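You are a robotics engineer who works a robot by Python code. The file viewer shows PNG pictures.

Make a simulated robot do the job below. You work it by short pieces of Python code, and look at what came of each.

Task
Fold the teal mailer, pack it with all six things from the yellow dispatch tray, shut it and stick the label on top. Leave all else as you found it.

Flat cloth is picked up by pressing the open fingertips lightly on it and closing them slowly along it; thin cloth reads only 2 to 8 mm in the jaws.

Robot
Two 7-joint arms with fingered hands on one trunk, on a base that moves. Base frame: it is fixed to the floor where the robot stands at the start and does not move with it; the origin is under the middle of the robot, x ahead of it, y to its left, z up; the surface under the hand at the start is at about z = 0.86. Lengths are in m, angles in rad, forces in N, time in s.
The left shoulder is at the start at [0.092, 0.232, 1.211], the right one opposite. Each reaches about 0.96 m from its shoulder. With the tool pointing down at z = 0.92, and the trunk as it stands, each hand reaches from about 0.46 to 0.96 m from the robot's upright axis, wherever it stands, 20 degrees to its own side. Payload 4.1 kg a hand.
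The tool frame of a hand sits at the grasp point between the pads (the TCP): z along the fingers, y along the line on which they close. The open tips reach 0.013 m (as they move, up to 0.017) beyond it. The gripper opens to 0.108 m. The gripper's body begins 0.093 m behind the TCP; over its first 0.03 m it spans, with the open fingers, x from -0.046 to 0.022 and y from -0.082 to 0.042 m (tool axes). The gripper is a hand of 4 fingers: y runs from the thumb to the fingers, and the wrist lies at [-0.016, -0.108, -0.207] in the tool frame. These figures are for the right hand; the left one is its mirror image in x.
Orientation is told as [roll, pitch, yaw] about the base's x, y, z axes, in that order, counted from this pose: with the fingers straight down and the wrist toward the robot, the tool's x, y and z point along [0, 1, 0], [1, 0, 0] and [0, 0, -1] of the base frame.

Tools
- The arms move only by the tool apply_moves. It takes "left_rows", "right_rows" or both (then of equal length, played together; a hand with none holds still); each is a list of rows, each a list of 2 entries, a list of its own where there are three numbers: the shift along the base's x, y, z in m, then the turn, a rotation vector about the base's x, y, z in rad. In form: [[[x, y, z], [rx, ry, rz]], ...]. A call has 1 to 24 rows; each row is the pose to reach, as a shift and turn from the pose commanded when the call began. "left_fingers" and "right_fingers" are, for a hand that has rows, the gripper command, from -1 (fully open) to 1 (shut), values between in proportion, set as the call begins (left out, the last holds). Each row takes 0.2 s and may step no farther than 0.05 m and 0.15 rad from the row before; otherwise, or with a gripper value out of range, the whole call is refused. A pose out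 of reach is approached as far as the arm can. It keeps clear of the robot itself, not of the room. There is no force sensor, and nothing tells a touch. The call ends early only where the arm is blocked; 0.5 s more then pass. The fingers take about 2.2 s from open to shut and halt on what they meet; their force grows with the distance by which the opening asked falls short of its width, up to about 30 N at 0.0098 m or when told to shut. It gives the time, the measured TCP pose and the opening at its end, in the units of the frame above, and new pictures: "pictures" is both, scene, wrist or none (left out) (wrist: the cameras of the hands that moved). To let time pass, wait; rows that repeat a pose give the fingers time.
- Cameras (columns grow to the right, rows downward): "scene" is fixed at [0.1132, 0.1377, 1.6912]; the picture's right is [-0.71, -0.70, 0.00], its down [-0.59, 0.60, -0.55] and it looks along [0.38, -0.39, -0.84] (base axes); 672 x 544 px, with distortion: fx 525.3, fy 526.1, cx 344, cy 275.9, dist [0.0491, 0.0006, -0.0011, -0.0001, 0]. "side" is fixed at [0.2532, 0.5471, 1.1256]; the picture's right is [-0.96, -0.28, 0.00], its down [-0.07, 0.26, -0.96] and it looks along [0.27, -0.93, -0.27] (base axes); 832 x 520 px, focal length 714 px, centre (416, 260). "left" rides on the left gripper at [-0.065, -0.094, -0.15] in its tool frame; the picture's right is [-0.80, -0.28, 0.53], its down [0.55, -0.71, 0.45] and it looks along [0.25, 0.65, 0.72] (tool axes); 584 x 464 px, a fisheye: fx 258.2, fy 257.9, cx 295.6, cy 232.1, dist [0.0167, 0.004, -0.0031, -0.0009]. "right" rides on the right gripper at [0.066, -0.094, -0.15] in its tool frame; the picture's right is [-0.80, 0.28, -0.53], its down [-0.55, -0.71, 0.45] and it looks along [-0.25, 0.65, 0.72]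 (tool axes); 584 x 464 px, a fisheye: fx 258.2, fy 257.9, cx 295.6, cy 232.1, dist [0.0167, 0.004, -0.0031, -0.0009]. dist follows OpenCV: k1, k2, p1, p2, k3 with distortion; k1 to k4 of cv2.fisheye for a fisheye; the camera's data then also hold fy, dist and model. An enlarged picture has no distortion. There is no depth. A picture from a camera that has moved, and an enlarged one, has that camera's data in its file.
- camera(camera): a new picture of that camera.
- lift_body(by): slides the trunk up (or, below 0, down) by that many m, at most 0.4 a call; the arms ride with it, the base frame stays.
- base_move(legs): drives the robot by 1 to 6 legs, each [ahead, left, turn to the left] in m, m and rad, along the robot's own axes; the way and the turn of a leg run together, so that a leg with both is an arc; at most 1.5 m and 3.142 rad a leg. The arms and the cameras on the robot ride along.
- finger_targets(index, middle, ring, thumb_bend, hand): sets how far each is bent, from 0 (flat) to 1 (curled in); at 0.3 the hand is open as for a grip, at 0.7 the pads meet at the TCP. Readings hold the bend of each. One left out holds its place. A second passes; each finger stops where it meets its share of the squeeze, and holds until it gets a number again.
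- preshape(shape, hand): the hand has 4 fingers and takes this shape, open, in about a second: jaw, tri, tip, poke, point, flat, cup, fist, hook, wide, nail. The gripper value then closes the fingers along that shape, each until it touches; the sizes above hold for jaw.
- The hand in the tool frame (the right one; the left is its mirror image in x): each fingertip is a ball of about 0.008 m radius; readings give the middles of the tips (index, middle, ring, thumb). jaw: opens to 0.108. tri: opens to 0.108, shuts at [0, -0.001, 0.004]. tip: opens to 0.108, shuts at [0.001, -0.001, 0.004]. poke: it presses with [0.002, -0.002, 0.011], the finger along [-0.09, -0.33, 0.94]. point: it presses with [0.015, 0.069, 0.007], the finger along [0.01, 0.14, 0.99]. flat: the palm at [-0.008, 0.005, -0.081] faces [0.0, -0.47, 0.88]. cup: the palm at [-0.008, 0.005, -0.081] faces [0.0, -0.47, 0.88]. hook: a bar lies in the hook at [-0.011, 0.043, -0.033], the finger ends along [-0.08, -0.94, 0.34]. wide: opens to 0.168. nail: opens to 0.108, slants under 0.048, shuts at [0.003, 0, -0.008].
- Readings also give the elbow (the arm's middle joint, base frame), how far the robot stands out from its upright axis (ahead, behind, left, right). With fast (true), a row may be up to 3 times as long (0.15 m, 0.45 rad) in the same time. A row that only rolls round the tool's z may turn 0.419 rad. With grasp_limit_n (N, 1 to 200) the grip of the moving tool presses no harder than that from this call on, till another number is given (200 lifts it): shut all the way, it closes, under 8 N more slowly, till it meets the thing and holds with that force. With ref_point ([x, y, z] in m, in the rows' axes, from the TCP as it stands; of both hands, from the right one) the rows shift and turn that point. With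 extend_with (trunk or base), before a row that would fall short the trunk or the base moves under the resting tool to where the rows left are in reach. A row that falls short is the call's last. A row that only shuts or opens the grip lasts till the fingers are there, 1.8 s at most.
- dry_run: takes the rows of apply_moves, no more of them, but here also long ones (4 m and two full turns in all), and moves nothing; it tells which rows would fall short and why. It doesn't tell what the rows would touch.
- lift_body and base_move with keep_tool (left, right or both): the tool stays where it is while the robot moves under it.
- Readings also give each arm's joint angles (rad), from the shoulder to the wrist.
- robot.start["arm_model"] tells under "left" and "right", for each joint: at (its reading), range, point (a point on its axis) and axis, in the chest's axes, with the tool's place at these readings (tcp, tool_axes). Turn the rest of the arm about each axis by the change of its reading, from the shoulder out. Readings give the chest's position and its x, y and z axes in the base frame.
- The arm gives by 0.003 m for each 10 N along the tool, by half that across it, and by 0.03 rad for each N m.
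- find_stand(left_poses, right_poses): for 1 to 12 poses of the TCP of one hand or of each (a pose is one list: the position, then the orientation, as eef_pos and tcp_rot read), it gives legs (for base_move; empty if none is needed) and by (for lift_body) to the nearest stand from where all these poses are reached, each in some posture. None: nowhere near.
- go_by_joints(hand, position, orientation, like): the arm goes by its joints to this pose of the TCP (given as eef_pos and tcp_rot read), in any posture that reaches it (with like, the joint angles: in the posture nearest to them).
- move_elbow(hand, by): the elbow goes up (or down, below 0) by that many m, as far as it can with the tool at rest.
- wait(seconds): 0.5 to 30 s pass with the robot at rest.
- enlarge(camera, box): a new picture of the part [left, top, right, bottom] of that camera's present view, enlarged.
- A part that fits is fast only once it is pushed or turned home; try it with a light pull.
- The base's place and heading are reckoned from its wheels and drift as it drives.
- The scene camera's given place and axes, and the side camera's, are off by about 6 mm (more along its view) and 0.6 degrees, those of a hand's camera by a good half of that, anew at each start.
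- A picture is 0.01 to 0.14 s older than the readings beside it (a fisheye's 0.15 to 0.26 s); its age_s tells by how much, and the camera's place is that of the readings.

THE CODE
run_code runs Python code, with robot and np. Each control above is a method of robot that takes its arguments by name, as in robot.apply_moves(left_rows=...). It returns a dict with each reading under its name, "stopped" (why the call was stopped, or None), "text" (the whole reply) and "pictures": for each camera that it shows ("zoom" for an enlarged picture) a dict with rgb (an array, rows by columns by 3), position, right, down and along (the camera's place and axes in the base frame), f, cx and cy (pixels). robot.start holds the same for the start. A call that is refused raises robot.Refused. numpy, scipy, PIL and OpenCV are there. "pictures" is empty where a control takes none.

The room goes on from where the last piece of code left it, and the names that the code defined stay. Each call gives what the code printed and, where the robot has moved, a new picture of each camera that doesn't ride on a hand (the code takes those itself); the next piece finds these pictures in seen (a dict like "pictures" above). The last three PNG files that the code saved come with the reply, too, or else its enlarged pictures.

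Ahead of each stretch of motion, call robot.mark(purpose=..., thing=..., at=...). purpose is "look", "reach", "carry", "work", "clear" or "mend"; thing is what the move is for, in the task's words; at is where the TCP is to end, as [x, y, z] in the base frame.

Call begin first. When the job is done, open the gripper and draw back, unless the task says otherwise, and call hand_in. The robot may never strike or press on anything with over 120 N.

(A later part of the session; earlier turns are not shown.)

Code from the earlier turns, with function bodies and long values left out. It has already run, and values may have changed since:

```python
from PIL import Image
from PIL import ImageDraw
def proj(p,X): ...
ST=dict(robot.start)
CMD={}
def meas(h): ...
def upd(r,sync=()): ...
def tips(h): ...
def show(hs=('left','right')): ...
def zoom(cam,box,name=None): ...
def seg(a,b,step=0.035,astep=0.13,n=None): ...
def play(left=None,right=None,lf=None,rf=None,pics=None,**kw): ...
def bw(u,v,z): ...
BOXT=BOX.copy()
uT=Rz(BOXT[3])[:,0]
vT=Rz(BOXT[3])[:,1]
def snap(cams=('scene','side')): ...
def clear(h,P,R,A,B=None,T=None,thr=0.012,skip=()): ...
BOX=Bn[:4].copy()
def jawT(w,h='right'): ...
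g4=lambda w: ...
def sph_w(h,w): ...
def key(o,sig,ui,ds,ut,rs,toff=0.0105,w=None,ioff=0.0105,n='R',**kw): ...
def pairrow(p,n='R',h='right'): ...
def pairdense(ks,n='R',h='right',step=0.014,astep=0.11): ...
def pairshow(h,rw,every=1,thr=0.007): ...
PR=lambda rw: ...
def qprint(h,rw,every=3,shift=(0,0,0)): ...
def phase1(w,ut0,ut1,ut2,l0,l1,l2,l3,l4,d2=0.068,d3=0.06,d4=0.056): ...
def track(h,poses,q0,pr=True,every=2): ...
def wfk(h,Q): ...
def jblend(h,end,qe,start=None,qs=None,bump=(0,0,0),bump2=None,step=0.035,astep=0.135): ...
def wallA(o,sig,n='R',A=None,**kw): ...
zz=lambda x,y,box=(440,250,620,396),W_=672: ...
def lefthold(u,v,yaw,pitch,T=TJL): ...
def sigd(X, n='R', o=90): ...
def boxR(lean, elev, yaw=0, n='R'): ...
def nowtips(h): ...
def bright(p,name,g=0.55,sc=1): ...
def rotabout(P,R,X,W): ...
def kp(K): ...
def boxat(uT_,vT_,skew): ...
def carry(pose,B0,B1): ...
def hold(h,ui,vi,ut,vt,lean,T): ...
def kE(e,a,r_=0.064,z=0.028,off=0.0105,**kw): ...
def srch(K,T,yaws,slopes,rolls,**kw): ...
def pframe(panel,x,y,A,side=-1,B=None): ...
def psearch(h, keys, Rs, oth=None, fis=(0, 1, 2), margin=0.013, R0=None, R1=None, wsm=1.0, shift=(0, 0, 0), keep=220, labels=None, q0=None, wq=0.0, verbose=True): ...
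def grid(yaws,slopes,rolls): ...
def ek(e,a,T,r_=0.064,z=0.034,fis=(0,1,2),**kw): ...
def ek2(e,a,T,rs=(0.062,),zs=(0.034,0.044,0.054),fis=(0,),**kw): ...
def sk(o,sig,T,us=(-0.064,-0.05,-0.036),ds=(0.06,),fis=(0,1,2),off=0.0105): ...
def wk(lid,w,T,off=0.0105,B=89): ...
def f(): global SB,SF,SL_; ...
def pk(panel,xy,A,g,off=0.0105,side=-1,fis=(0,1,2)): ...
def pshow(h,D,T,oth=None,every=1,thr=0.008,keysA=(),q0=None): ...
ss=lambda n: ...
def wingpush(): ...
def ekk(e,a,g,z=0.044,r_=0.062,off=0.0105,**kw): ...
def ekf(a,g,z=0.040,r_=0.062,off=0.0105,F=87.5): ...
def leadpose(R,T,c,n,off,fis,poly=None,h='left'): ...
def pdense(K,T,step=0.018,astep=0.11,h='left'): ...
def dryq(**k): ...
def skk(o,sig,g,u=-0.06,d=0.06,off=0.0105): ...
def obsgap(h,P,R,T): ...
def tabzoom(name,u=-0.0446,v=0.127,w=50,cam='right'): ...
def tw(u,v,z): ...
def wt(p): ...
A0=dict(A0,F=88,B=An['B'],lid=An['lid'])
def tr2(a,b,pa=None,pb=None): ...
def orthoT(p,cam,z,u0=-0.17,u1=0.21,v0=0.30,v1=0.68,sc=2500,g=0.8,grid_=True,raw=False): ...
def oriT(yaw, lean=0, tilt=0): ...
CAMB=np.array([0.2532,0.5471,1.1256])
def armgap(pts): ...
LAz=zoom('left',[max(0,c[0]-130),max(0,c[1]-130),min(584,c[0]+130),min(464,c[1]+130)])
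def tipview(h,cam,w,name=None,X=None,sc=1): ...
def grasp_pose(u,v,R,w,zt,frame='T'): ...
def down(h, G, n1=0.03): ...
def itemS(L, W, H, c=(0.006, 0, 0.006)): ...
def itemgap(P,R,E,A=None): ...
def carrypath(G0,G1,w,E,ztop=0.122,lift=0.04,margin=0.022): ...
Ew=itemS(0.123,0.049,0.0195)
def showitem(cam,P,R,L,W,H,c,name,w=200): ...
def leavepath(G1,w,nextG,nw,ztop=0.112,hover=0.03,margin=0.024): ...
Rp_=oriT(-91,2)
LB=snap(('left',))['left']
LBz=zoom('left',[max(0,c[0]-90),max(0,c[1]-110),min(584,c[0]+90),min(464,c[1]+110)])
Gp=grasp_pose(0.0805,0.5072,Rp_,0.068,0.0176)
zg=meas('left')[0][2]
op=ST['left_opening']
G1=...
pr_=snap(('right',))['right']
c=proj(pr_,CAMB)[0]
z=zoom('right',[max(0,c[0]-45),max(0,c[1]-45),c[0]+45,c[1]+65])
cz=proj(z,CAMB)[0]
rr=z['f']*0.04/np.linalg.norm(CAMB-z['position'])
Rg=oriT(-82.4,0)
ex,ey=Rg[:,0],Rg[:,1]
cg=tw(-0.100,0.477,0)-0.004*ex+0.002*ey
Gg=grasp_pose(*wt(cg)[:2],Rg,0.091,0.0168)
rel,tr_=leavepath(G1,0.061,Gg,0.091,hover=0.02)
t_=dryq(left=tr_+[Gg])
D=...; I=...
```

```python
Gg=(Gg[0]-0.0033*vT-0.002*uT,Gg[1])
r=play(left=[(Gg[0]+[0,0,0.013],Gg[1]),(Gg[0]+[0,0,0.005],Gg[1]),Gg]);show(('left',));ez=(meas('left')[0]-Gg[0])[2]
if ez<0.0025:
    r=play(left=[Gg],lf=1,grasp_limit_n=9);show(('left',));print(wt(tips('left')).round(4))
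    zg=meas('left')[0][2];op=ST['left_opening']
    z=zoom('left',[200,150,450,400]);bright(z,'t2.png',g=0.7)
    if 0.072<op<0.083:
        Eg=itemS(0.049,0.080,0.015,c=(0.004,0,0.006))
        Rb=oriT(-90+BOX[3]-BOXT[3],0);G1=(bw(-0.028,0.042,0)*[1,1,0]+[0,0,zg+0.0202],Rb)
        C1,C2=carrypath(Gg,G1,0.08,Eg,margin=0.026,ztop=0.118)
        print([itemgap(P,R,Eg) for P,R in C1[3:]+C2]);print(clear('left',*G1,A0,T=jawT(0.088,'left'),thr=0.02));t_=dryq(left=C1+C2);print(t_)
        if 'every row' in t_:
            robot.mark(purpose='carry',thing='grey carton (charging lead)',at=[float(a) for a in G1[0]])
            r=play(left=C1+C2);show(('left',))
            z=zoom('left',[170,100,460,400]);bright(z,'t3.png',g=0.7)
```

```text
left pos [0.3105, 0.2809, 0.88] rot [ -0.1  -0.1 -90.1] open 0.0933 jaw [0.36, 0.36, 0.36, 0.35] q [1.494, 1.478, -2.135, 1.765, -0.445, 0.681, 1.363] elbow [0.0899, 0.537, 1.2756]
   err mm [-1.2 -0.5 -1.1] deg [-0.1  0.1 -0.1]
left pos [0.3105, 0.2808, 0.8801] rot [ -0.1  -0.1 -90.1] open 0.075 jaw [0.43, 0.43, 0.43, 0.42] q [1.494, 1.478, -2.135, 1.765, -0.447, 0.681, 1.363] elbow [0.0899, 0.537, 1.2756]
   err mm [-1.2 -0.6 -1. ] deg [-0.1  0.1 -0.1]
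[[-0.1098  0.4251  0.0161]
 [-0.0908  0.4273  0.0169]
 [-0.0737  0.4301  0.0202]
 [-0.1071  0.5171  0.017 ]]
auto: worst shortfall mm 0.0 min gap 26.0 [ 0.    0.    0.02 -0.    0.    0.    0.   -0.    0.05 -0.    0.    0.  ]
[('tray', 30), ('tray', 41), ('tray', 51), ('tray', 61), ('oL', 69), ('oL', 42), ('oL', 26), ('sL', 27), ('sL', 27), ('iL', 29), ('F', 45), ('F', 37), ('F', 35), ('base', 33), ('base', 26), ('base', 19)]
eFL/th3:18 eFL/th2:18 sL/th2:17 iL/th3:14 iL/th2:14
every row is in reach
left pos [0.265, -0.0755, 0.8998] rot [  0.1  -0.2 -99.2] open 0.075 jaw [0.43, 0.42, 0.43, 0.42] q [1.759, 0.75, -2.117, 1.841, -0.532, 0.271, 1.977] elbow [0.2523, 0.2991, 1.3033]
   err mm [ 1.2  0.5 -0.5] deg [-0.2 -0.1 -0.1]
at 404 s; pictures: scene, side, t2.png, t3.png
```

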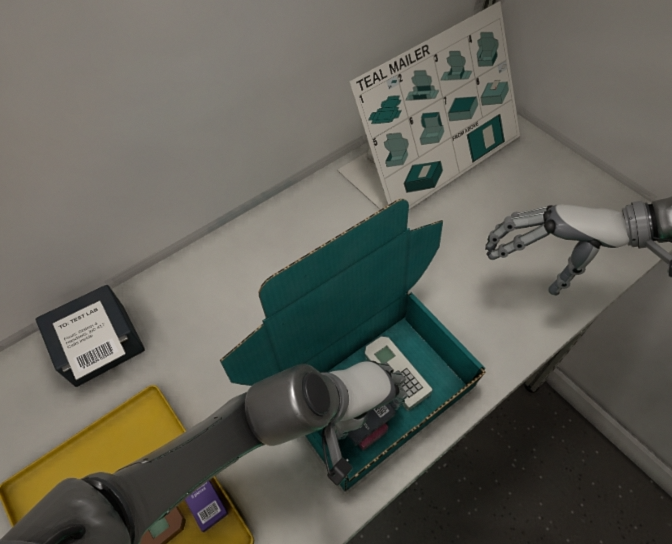

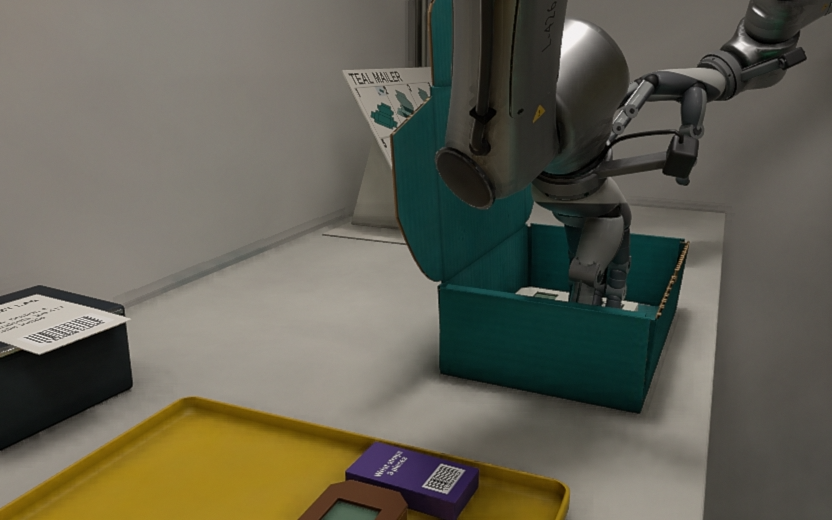

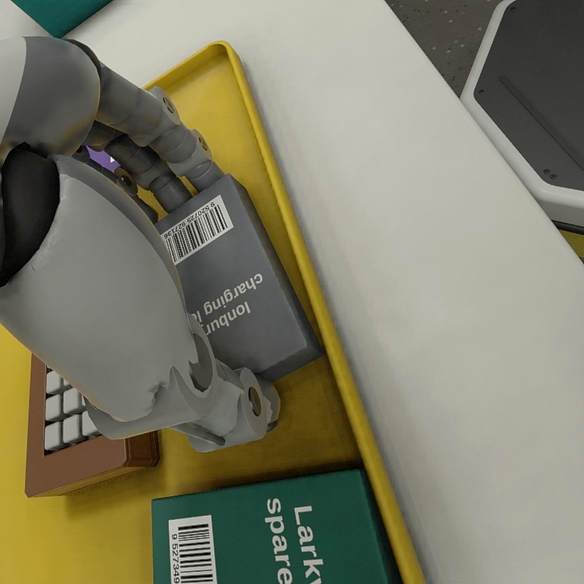

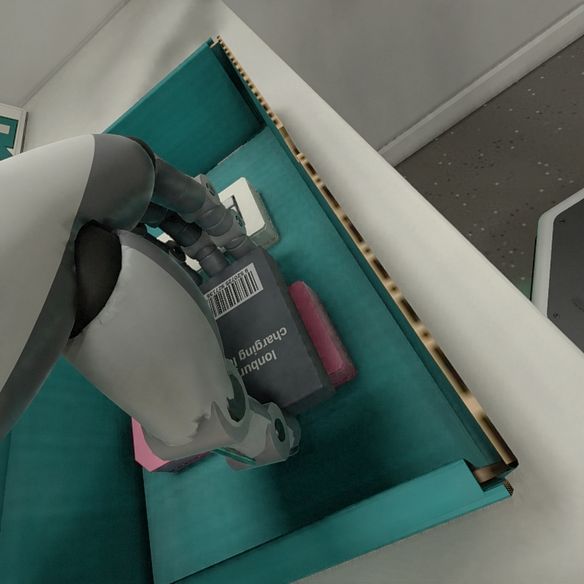

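```python
Rn=oriT(-94,0,-2);wn=0.062;Tn=jawT(wn,'left')
def thumbpose(u,v,z,R=None): R=Rn if R is None else R;return tw(u,v,z)-R@Tn[3],R
Dn0=thumbpose(-0.098,0.566,0.0275)
print(wt(Dn0[0]+Tn@Rn.T).round(4))
rel,tr_=leavepath(G1,0.088,Dn0,wn,hover=0.012)
robot.mark(purpose='clear',thing='grey carton (charging lead)',at=[float(a) for a in rel[-1][0]])
r=play(left=rel,lf=g4(0.089))
t_=dryq(left=tr_+[Dn0]);print(t_)
if 'every row' in t_:
    robot.mark(purpose='reach',thing='green carton (spare cell)',at=[float(a) for a in Dn0[0]])
    r=play(left=tr_,lf=g4(wn));show(('left',));print(wt(tips('left')).round(4),wt(np.array(ST['left_elbow'])))
    def mapview(name,u0=-0.16,u1=-0.02,v0=0.44,v1=0.62,z=0.0205):
        p=zoom('left',[170,130,470,430]);I=orthoT(p,'left',z,u0=u0,u1=u1,v0=v0,v1=v1,sc=4000);D=ImageDraw.Draw(I)
        for x in wt(tips('left')): a=((v1-x[1])*4000,(u1-x[0])*4000);D.ellipse([a[0]-32,a[1]-32,a[0]+32,a[1]+32],outline=(255,0,0))
        I.save(name);return p
    LC=mapview('m1.png');bright(LC,'t3.png',g=0.7)
```

```text
[[-0.116   0.4898  0.0286]
 [-0.097   0.4879  0.0286]
 [-0.0791  0.4868  0.0326]
 [-0.098   0.566   0.0275]]
auto: worst shortfall mm 0.1 min gap 23.9 [-0.   -0.01  0.05  0.   -0.   -0.   -0.   -0.    0.01 -0.    0.   -0.  ]
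every row is in reach
left pos [0.3214, 0.3359, 0.9024] rot [  -0.2   -1.9 -101.5] open 0.0613 jaw [0.47, 0.47, 0.47, 0.48] q [1.461, 1.501, -2.079, 1.58, -0.424, 1.0, 1.138] elbow [0.0814, 0.5394, 1.2802]
   err mm [ 0.8 -1.3 -1.5] deg [0.1 0.2 0.1]
[[-0.1146  0.4892  0.0403]
 [-0.0971  0.4862  0.0395]
 [-0.0776  0.485   0.0432]
 [-0.097   0.5653  0.0384]] [-0.3683  0.6962  0.4202]
at 410 s; pictures: scene, side, m1.png, t3.png
```

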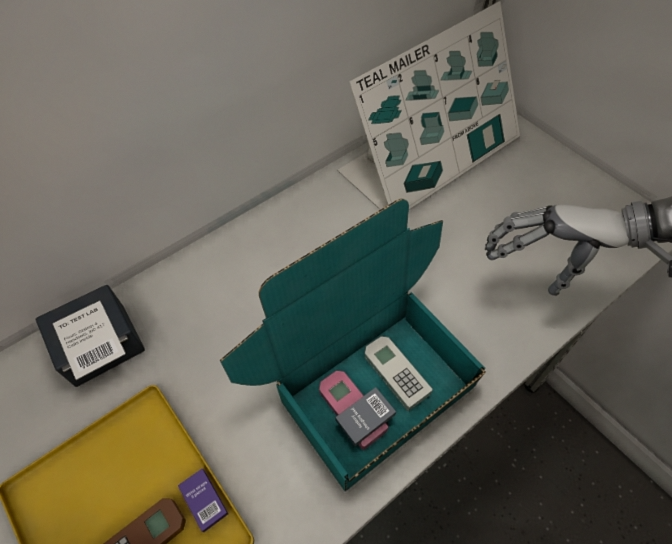

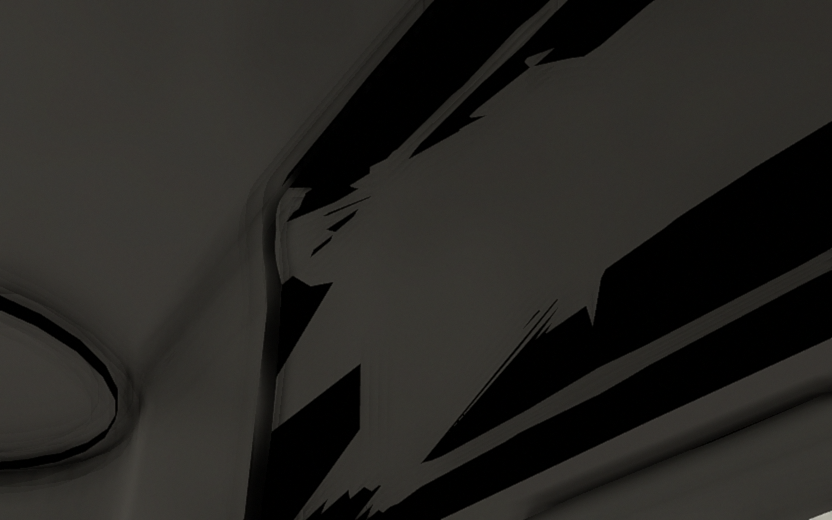

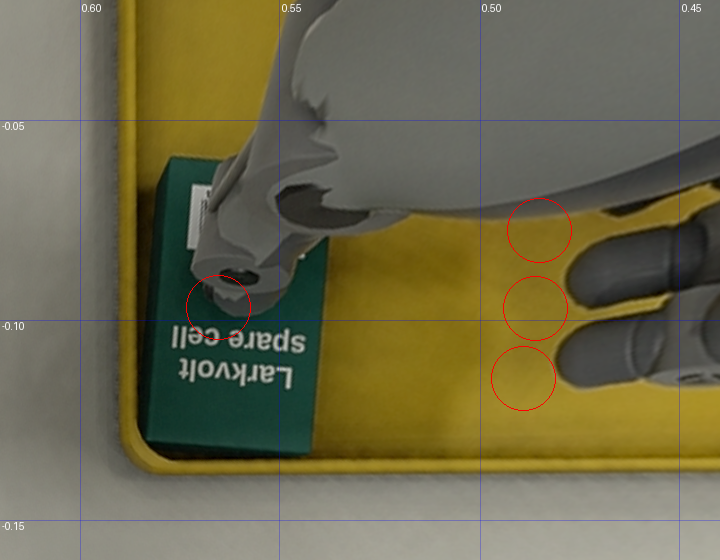

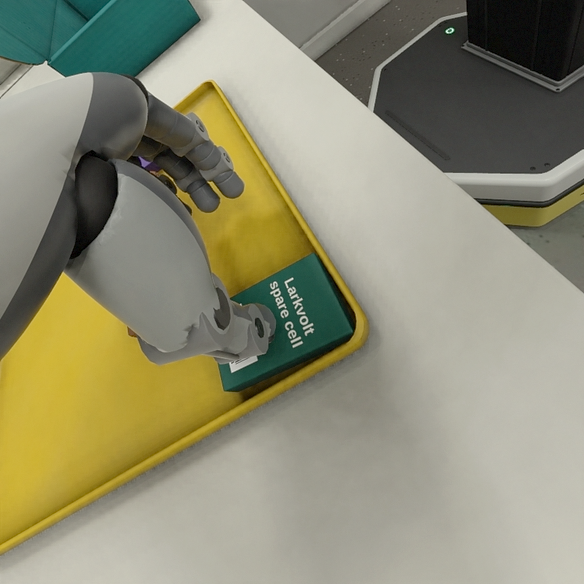

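```python
Dn0=thumbpose(-0.098,0.566,0.0284)
robot.mark(purpose='work',thing='green carton (spare cell)',at=[float(a) for a in thumbpose(-0.096,0.543,0.0284)[0]])
r=play(left=[(Dn0[0]+[0,0,0.004],Rn),Dn0]);show(('left',));print(wt(tips('left')).round(4))
ez=(meas('left')[0]-Dn0[0])[2]
zc_=0.0284 if ez>-0.0003 else 0.0268
r=play(left=[thumbpose(-0.098+0.002*t,0.566-0.023*t,zc_) for t in(0.15,0.45,0.78,1)]);show(('left',));print(wt(tips('left')).round(4))
LC=mapview('m1.png');bright(LC,'t3.png',g=0.7)
```

```text
left pos [0.319, 0.3378, 0.8919] rot [  -0.2   -1.9 -101.5] open 0.0613 jaw [0.47, 0.47, 0.47, 0.48] q [1.445, 1.485, -2.094, 1.573, -0.405, 0.979, 1.108] elbow [0.0872, 0.54, 1.2725]
   err mm [-1.6  0.6 -0.9] deg [0.1 0.2 0.1]
[[-0.1172  0.4908  0.0298]
 [-0.0998  0.4878  0.029 ]
 [-0.0803  0.4866  0.0327]
 [-0.0996  0.5669  0.0279]]
left pos [0.319, 0.3129, 0.8915] rot [  -0.1   -1.8 -101.5] open 0.0634 jaw [0.47, 0.47, 0.47, 0.46] q [1.456, 1.463, -2.087, 1.614, -0.421, 0.93, 1.157] elbow [0.0952, 0.5355, 1.274]
   err mm [-0.5 -1.2  0.3] deg [0.2 0.1 0.1]
[[-0.1139  0.4661  0.0293]
 [-0.0964  0.4631  0.0286]
 [-0.077   0.4619  0.0323]
 [-0.0959  0.5432  0.027 ]]
at 412 s; pictures: scene, side, m1.png, t3.png
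```

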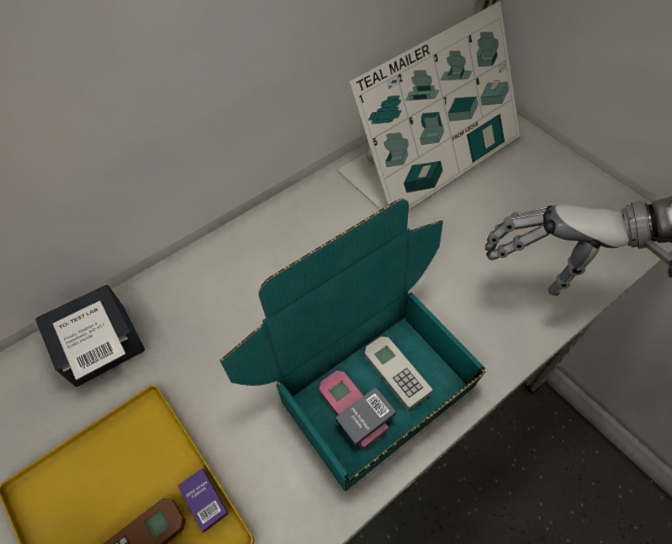

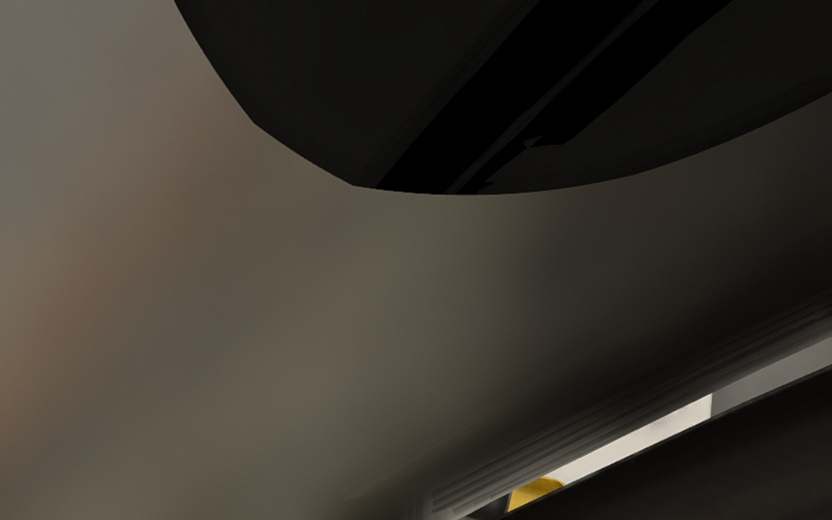

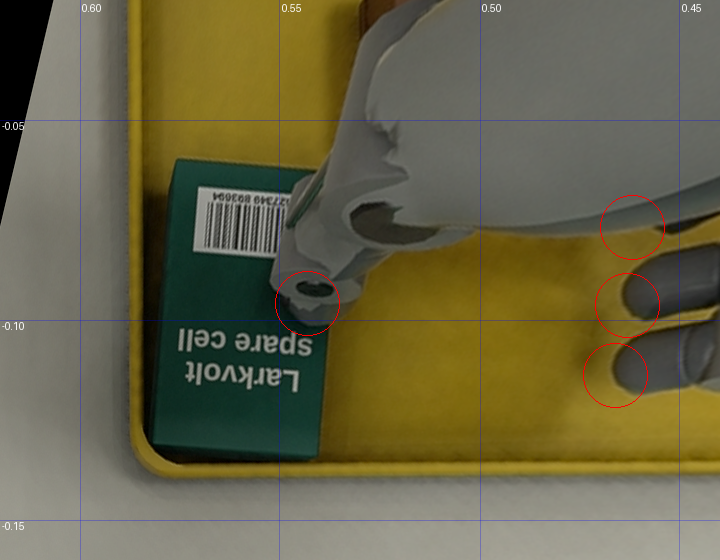

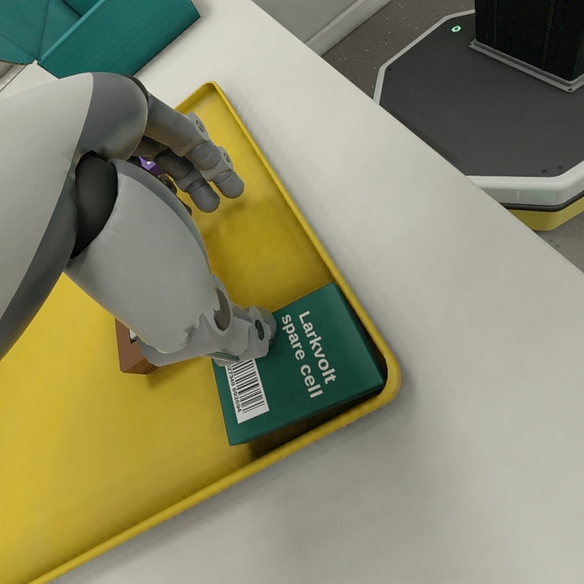

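```python
import inspect
S_=snap(('scene','side','left'))
Image.fromarray(S_['scene']['rgb']).resize((1344,1088)).save('a.png')
Image.fromarray(S_['left']['rgb']).resize((1168,928)).save('b.png')
mapview('c.png')
print(wt(tips('left')).round(4));print(ST['left_opening'],ST['left_bend'])
print(wt(CMD['left'][0]))
```

```text
[[-0.1139  0.4661  0.0293]
 [-0.0964  0.4631  0.0286]
 [-0.077   0.4619  0.0323]
 [-0.0959  0.5432  0.027 ]]
0.0634 [0.47, 0.47, 0.47, 0.46]
[-0.1023  0.5046  0.0312]
at 412 s; pictures: a.png, b.png, c.png
```

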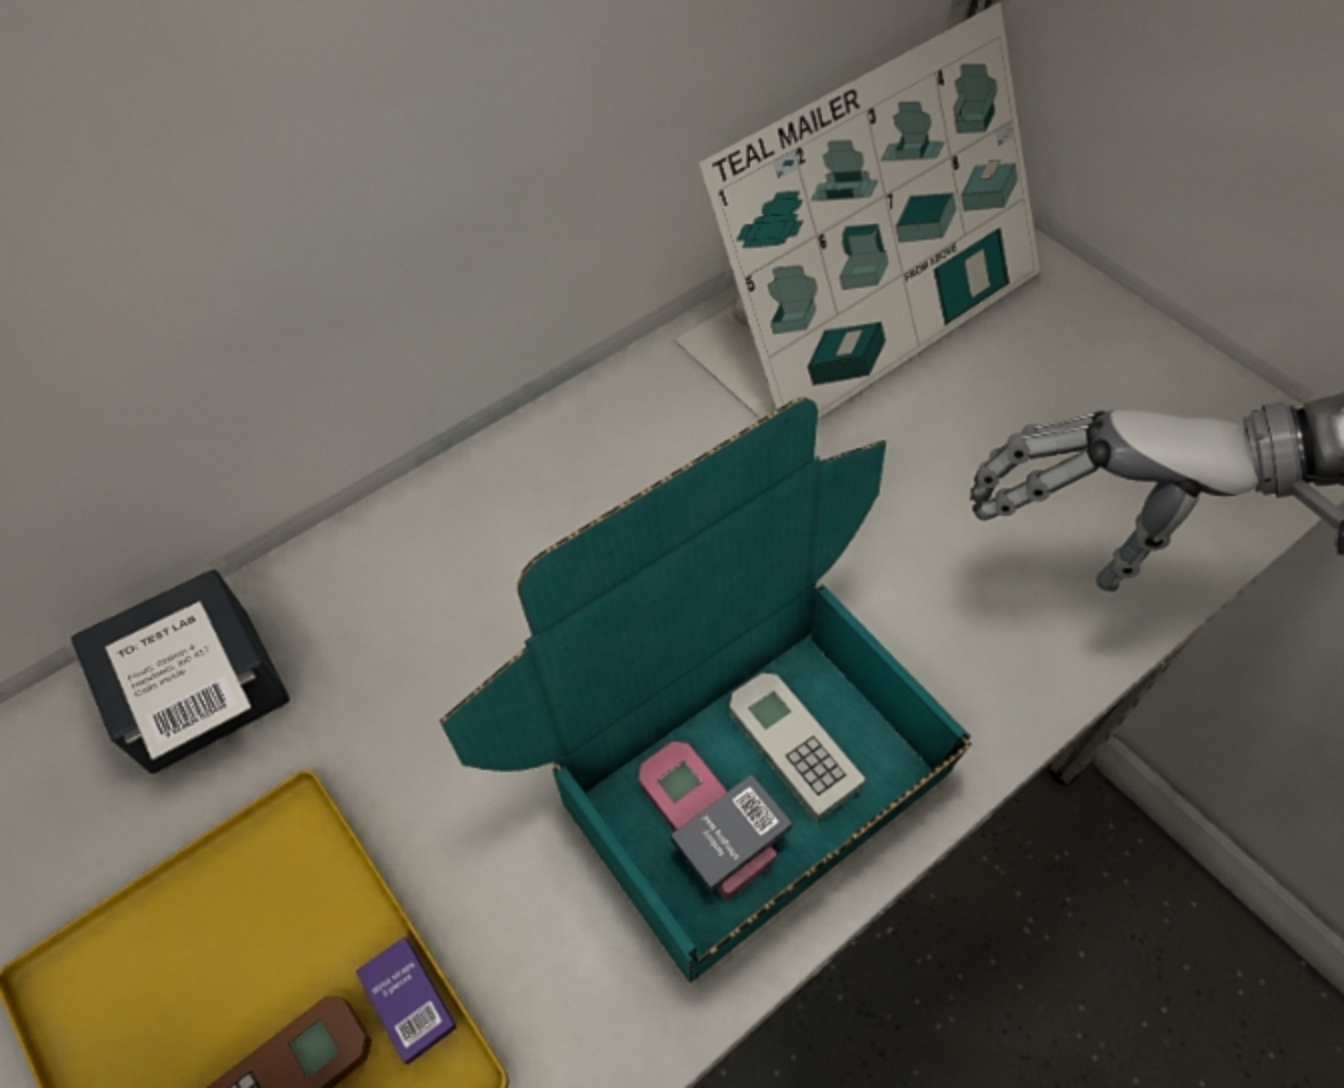

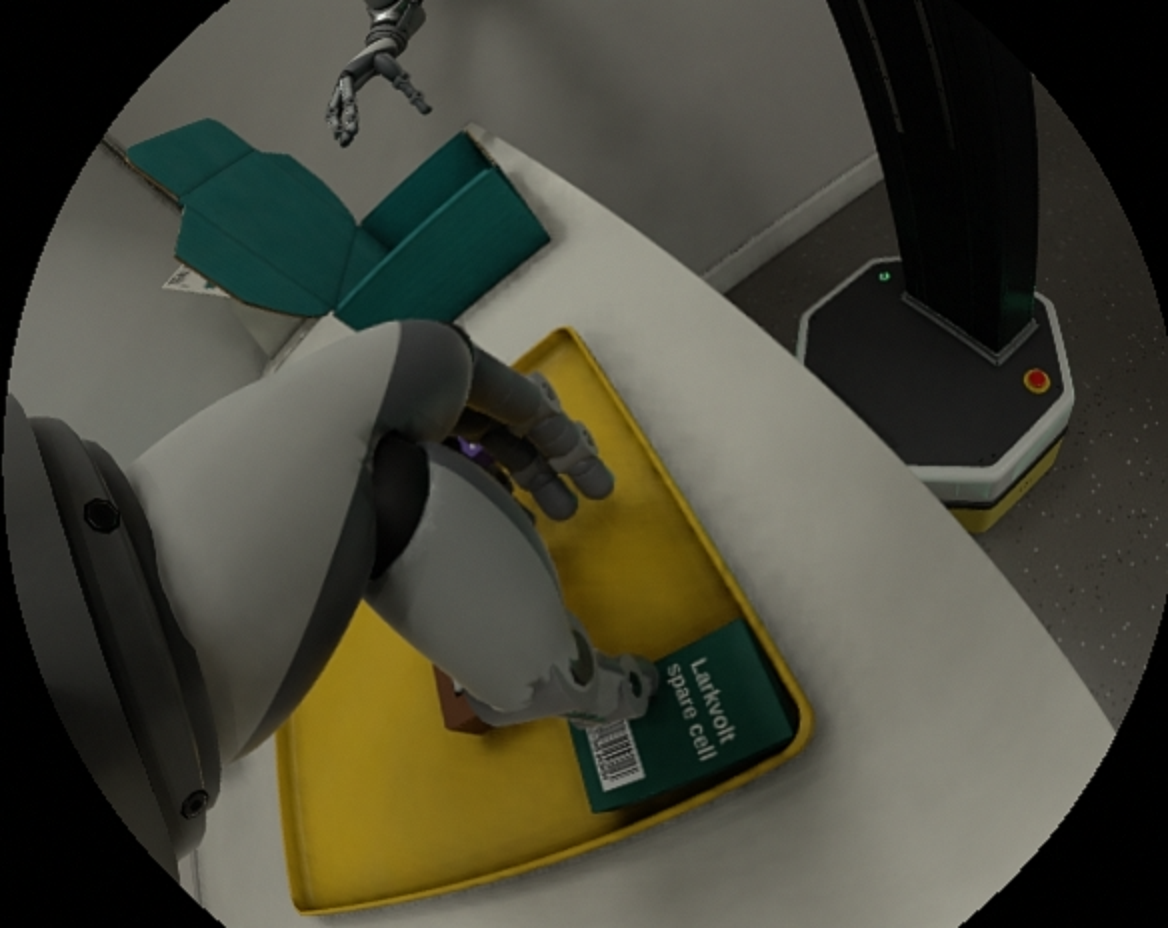

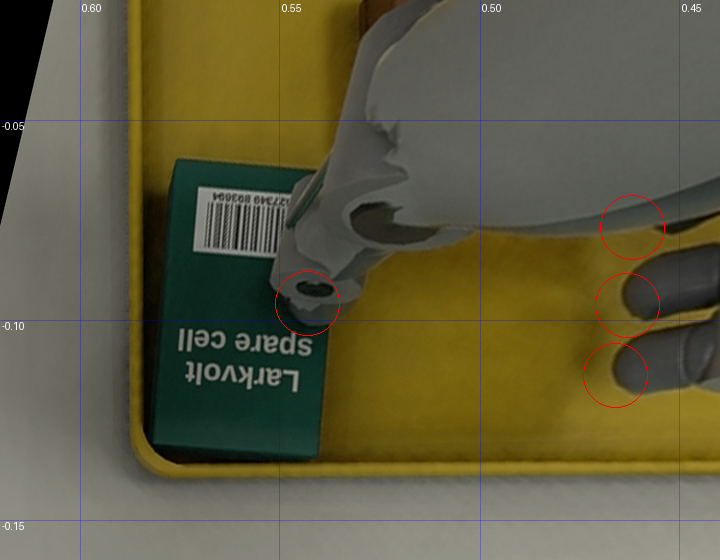

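```python
t0=wt(tips('left'))[3]
robot.mark(purpose='mend',thing='green carton',at=list(thumbpose(-0.096,0.523,0.024)[0]))
r=play(left=[thumbpose(-0.096,0.5432,0.0252),thumbpose(-0.096,0.5432,0.0238)])
t1=wt(tips('left'))[3];print(t1.round(4),'dev',(meas('left')[0]-CMD['left'][0]).round(4),ST['left_bend'],ST['left_opening'])
p=mapview('a.png')
```

```text
[-0.0961  0.5427  0.027 ] dev [-0.0007 -0.0019  0.003 ] [0.47, 0.47, 0.47, 0.46] 0.0638
at 412 s; pictures: scene, side, a.png
```

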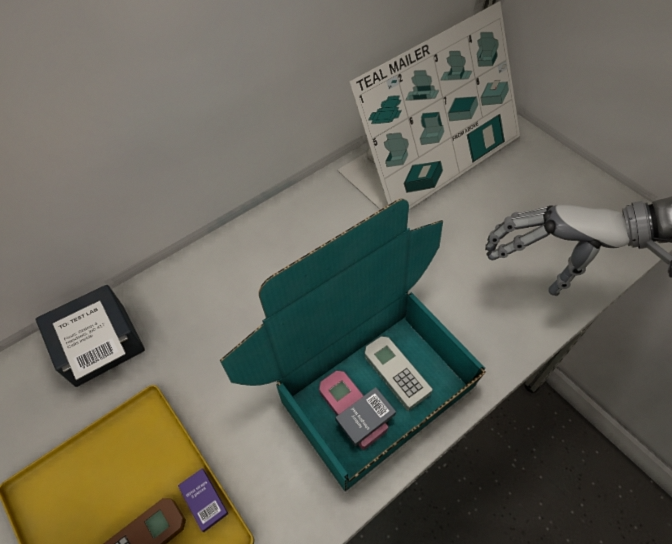

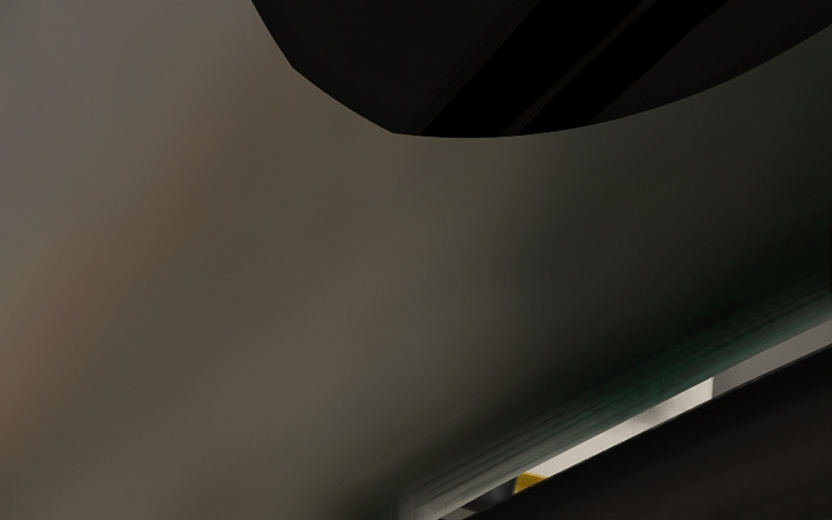

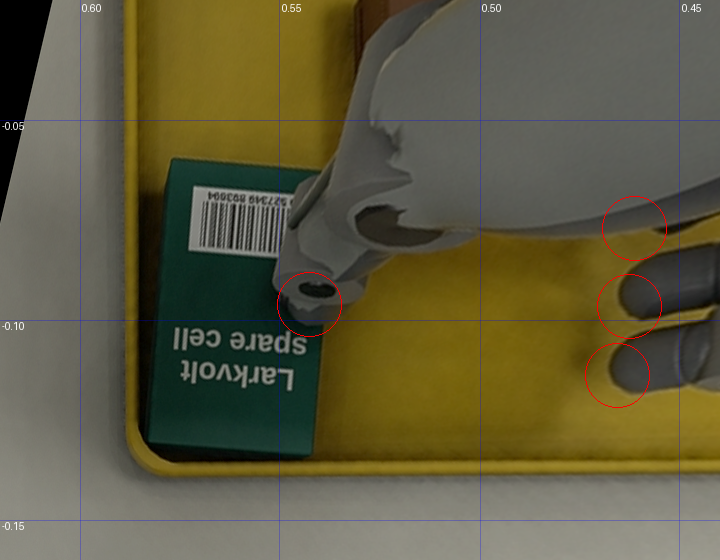

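```python
r=play(left=[thumbpose(-0.096,0.5432-0.020*s,0.0242) for s in (0.15,0.4,0.65,0.88,1.0)])
t1=wt(tips('left'))[3];print(t1.round(4),'dev',(meas('left')[0]-CMD['left'][0]).round(4),ST['left_bend'],ST['left_opening'])
p=mapview('a.png')
```

```text
[-0.0977  0.519   0.0234] dev [-0.0008 -0.0007 -0.0012] [0.47, 0.47, 0.47, 0.49] 0.0591
at 414 s; pictures: scene, side, a.png
```

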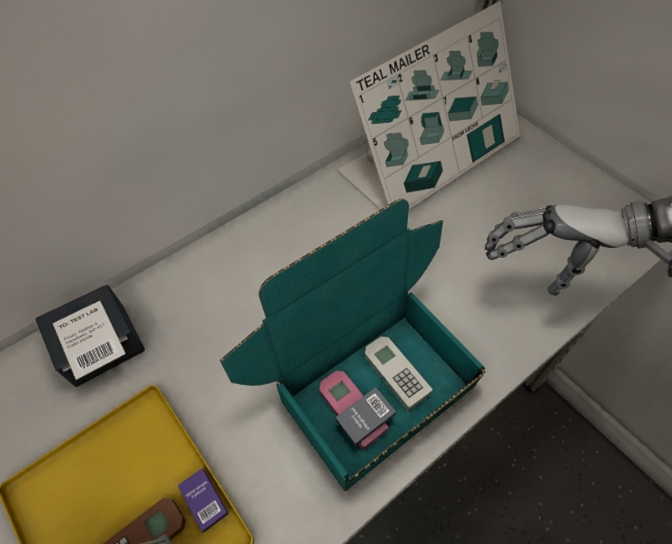

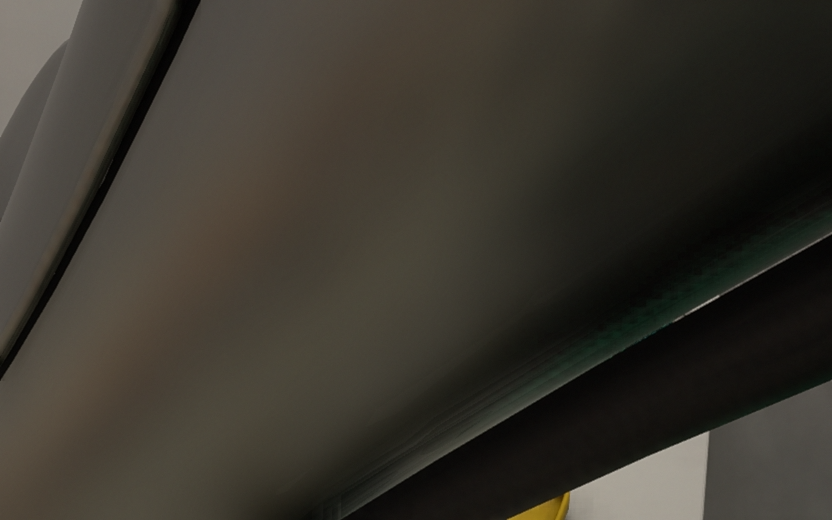

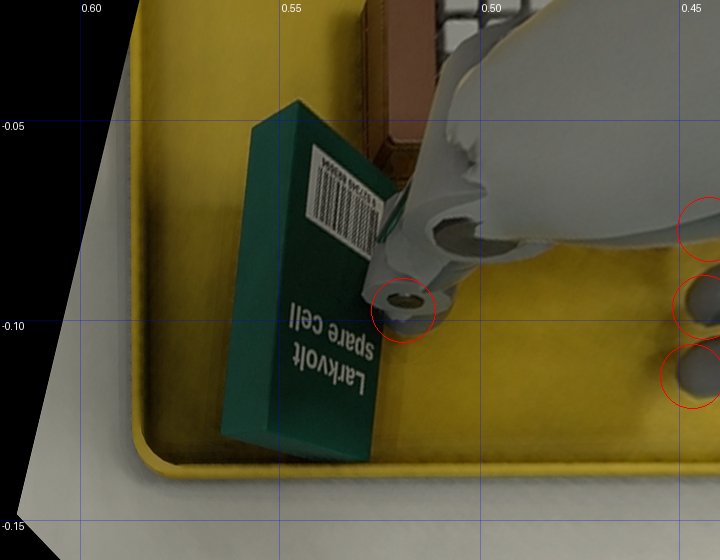

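```python
robot.mark(purpose='mend',thing='green carton',at=list(thumbpose(-0.098,0.586,0.033)[0]))
K=[(0.5265,0.0252),(0.5305,0.0264),(0.535,0.0275),(0.540,0.0288),(0.546,0.031),(0.560,0.035),(0.577,0.036),(0.586,0.033)]
r=play(left=[thumbpose(-0.096-0.002*i/7,v,z) for i,(v,z) in enumerate(K)])
t1=wt(tips('left'));print(t1.round(4),'dev',(meas('left')[0]-CMD['left'][0]).round(4),ST['left_bend'],ST['left_opening'])
p=mapview('a.png')
```

```text
[[-0.1155  0.51    0.0343]
 [-0.098   0.507   0.0335]
 [-0.0786  0.5058  0.0373]
 [-0.0974  0.5858  0.0313]] dev [ 0.     -0.0004 -0.0011] [0.47, 0.47, 0.47, 0.47] 0.0615
at 416 s; pictures: scene, side, a.png
```

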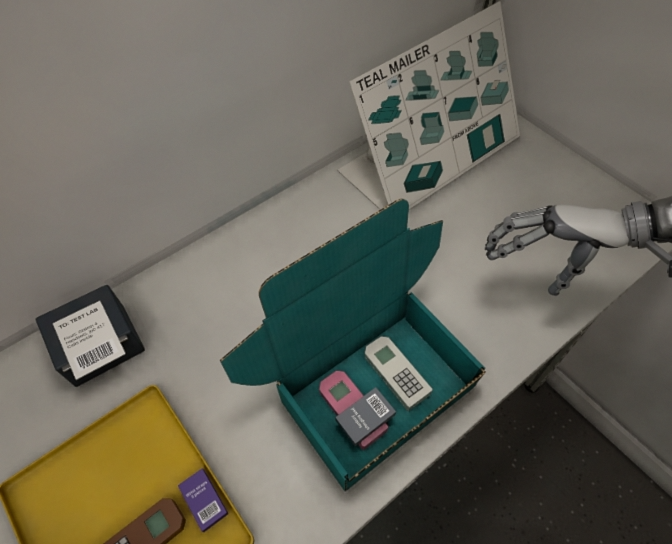

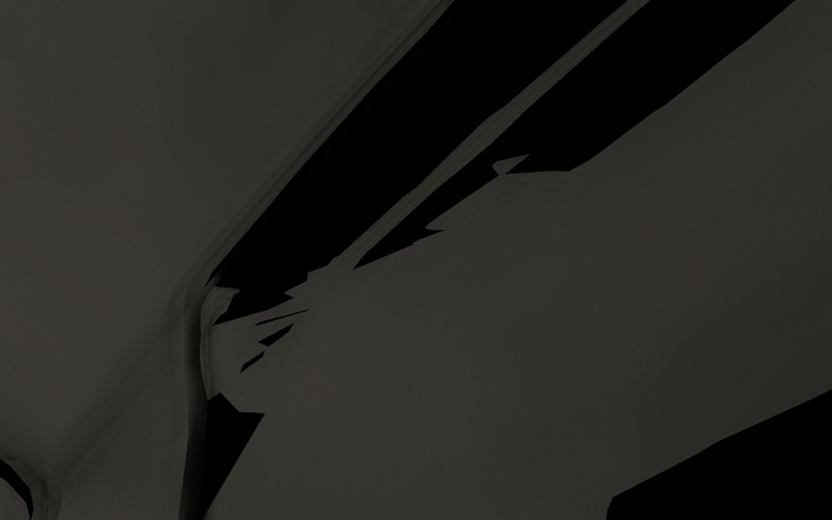

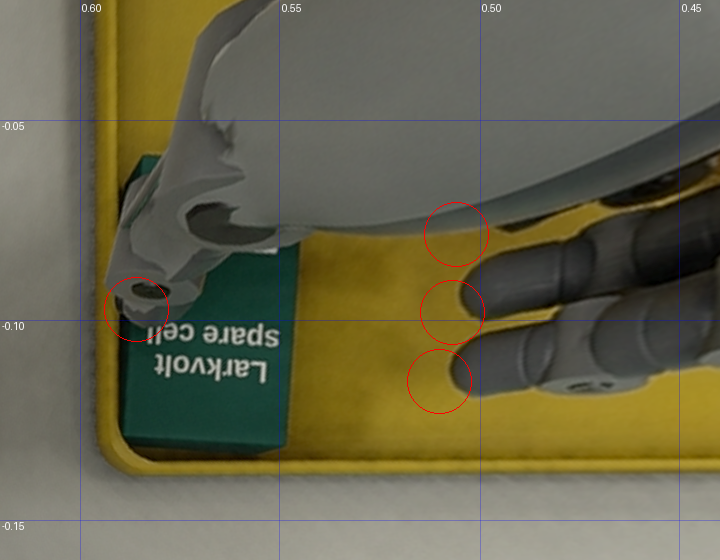

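```python
p=mapview('a.png');print({k:v for k,v in p.items() if k!='rgb'})
r=robot.camera(camera='left');upd(r) if 'left_eef_pos' in r else None;print(wt(tips('left')).round(4))
Image.fromarray(p['rgb']).save('b.png')
```

```text
{'position': array([0.2792, 0.467 , 1.044 ]), 'right': array([-0.7298,  0.4193, -0.5401]), 'down': array([ 0.6753,  0.5654, -0.4736]), 'along': array([ 0.1068, -0.7103, -0.6957]), 'f': 341.5, 'cx': 228.4, 'cy': 174.4, 'age_s': 0.238}
[[-0.1155  0.51    0.0343]
 [-0.098   0.507   0.0335]
 [-0.0786  0.5058  0.0373]
 [-0.0974  0.5858  0.0313]]
at 416 s; pictures: a.png, b.png
```

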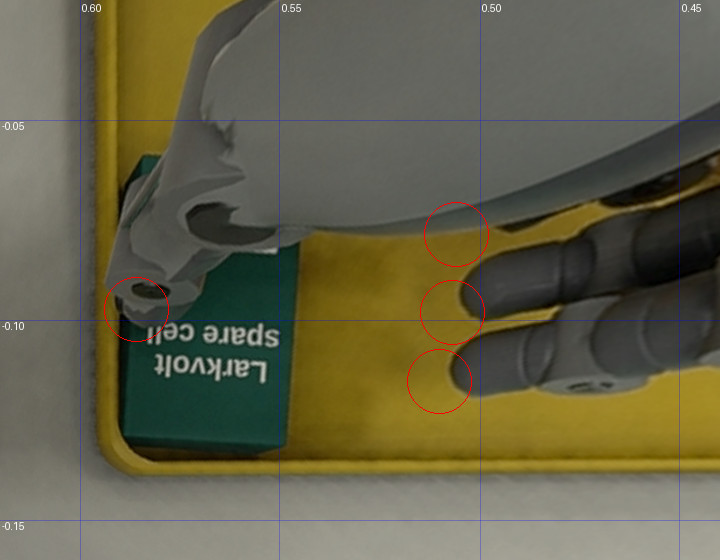

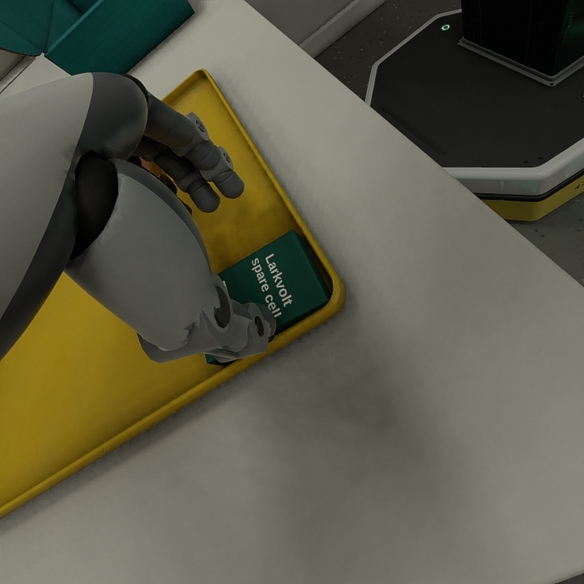

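```python
upd(robot.wait(seconds=0.5));p=mapview('a.png');print(wt(tips('left')).round(4),wt(p['position']))
```

```text
[[-0.1156  0.5103  0.0344]
 [-0.0982  0.5073  0.0336]
 [-0.0787  0.5061  0.0374]
 [-0.0978  0.5861  0.0317]] [-0.1629  0.6506  0.1844]
at 416 s; pictures: scene, side, a.png
```

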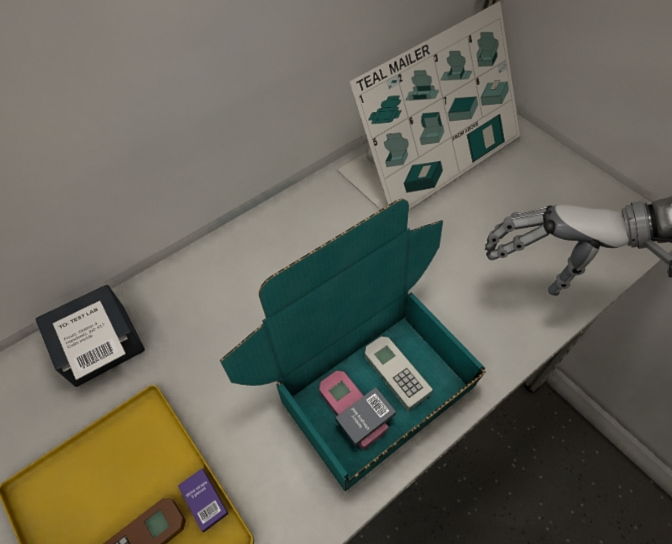

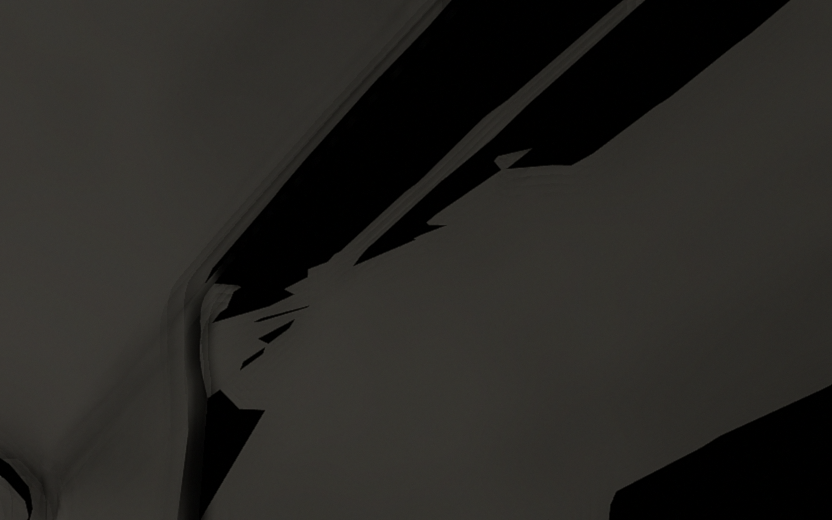

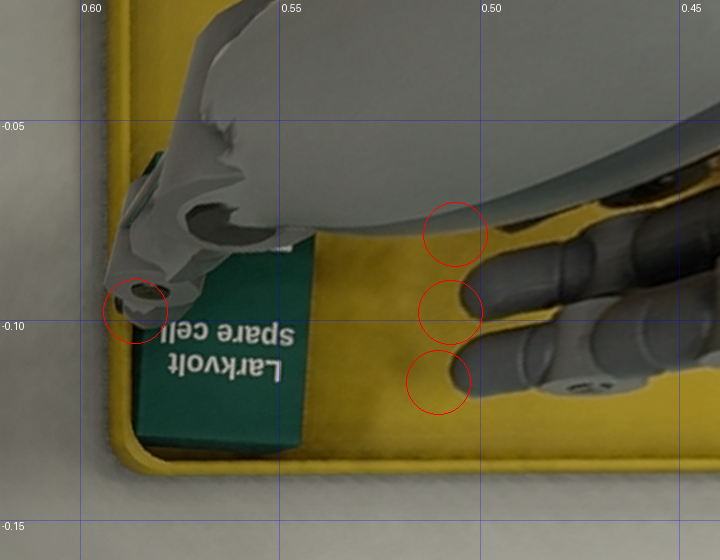

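```python
robot.mark(purpose='mend',thing='green carton',at=list(thumbpose(-0.097,0.566,0.026)[0]))
K=[(0.590,0.0305),(0.5905,0.0264),(0.587,0.0262),(0.582,0.0262),(0.576,0.0262),(0.570,0.0262),(0.566,0.0262),(0.566,0.0262)]
r=play(left=[thumbpose(-0.097,v,z) for (v,z) in K])
t1=wt(tips('left'));print(t1.round(4),'dev',(meas('left')[0]-CMD['left'][0]).round(4),ST['left_bend'],ST['left_opening'])
p=mapview('a.png')
```

```text
[[-0.1141  0.4911  0.0277]
 [-0.0967  0.4881  0.0269]
 [-0.0772  0.4869  0.0306]
 [-0.0961  0.5669  0.025 ]] dev [ 0.0005  0.0007 -0.0008] [0.47, 0.47, 0.47, 0.47] 0.0616
at 418 s; pictures: scene, side, a.png
```

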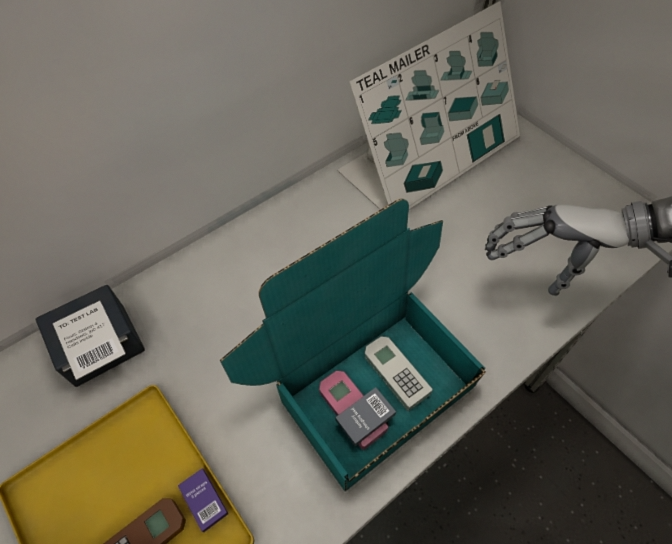

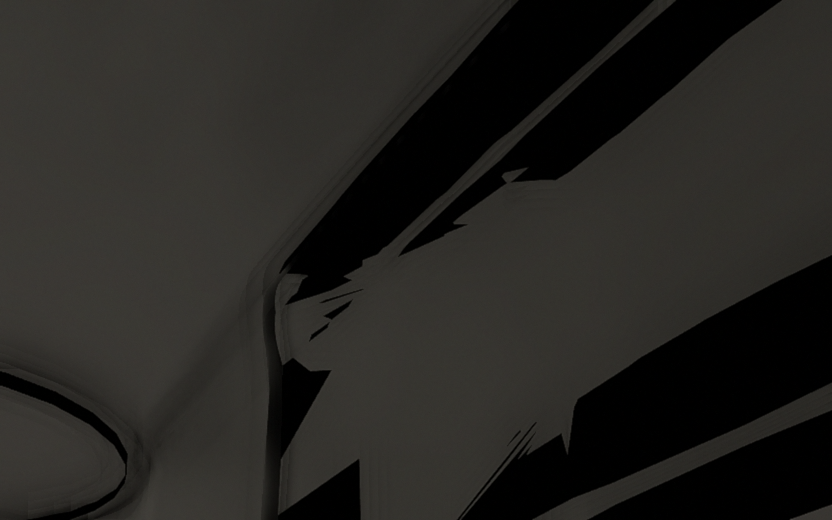

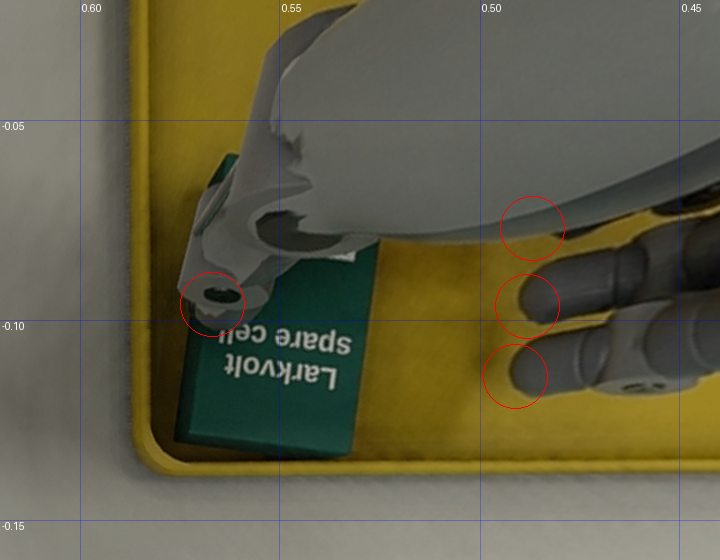

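```python
K=[(0.562,0.0260),(0.558,0.0260),(0.5555,0.0260),(0.560,0.0262),(0.568,0.0262),(0.570,0.0255),(0.570,0.0255)]
r=play(left=[thumbpose(-0.097-0.0025*min(1,max(0,i-2)/2),v,z) for i,(v,z) in enumerate(K)])
t1=wt(tips('left'));print(t1.round(4),'dev',(meas('left')[0]-CMD['left'][0]).round(4),ST['left_bend'],ST['left_opening'])
p=mapview('a.png')
```

```text
[[-0.117   0.4942  0.0279]
 [-0.0996  0.4911  0.0271]
 [-0.0801  0.49    0.0308]
 [-0.0991  0.57    0.025 ]] dev [-0.     -0.0002  0.    ] [0.47, 0.47, 0.47, 0.47] 0.0619
at 420 s; pictures: scene, side, a.png
```

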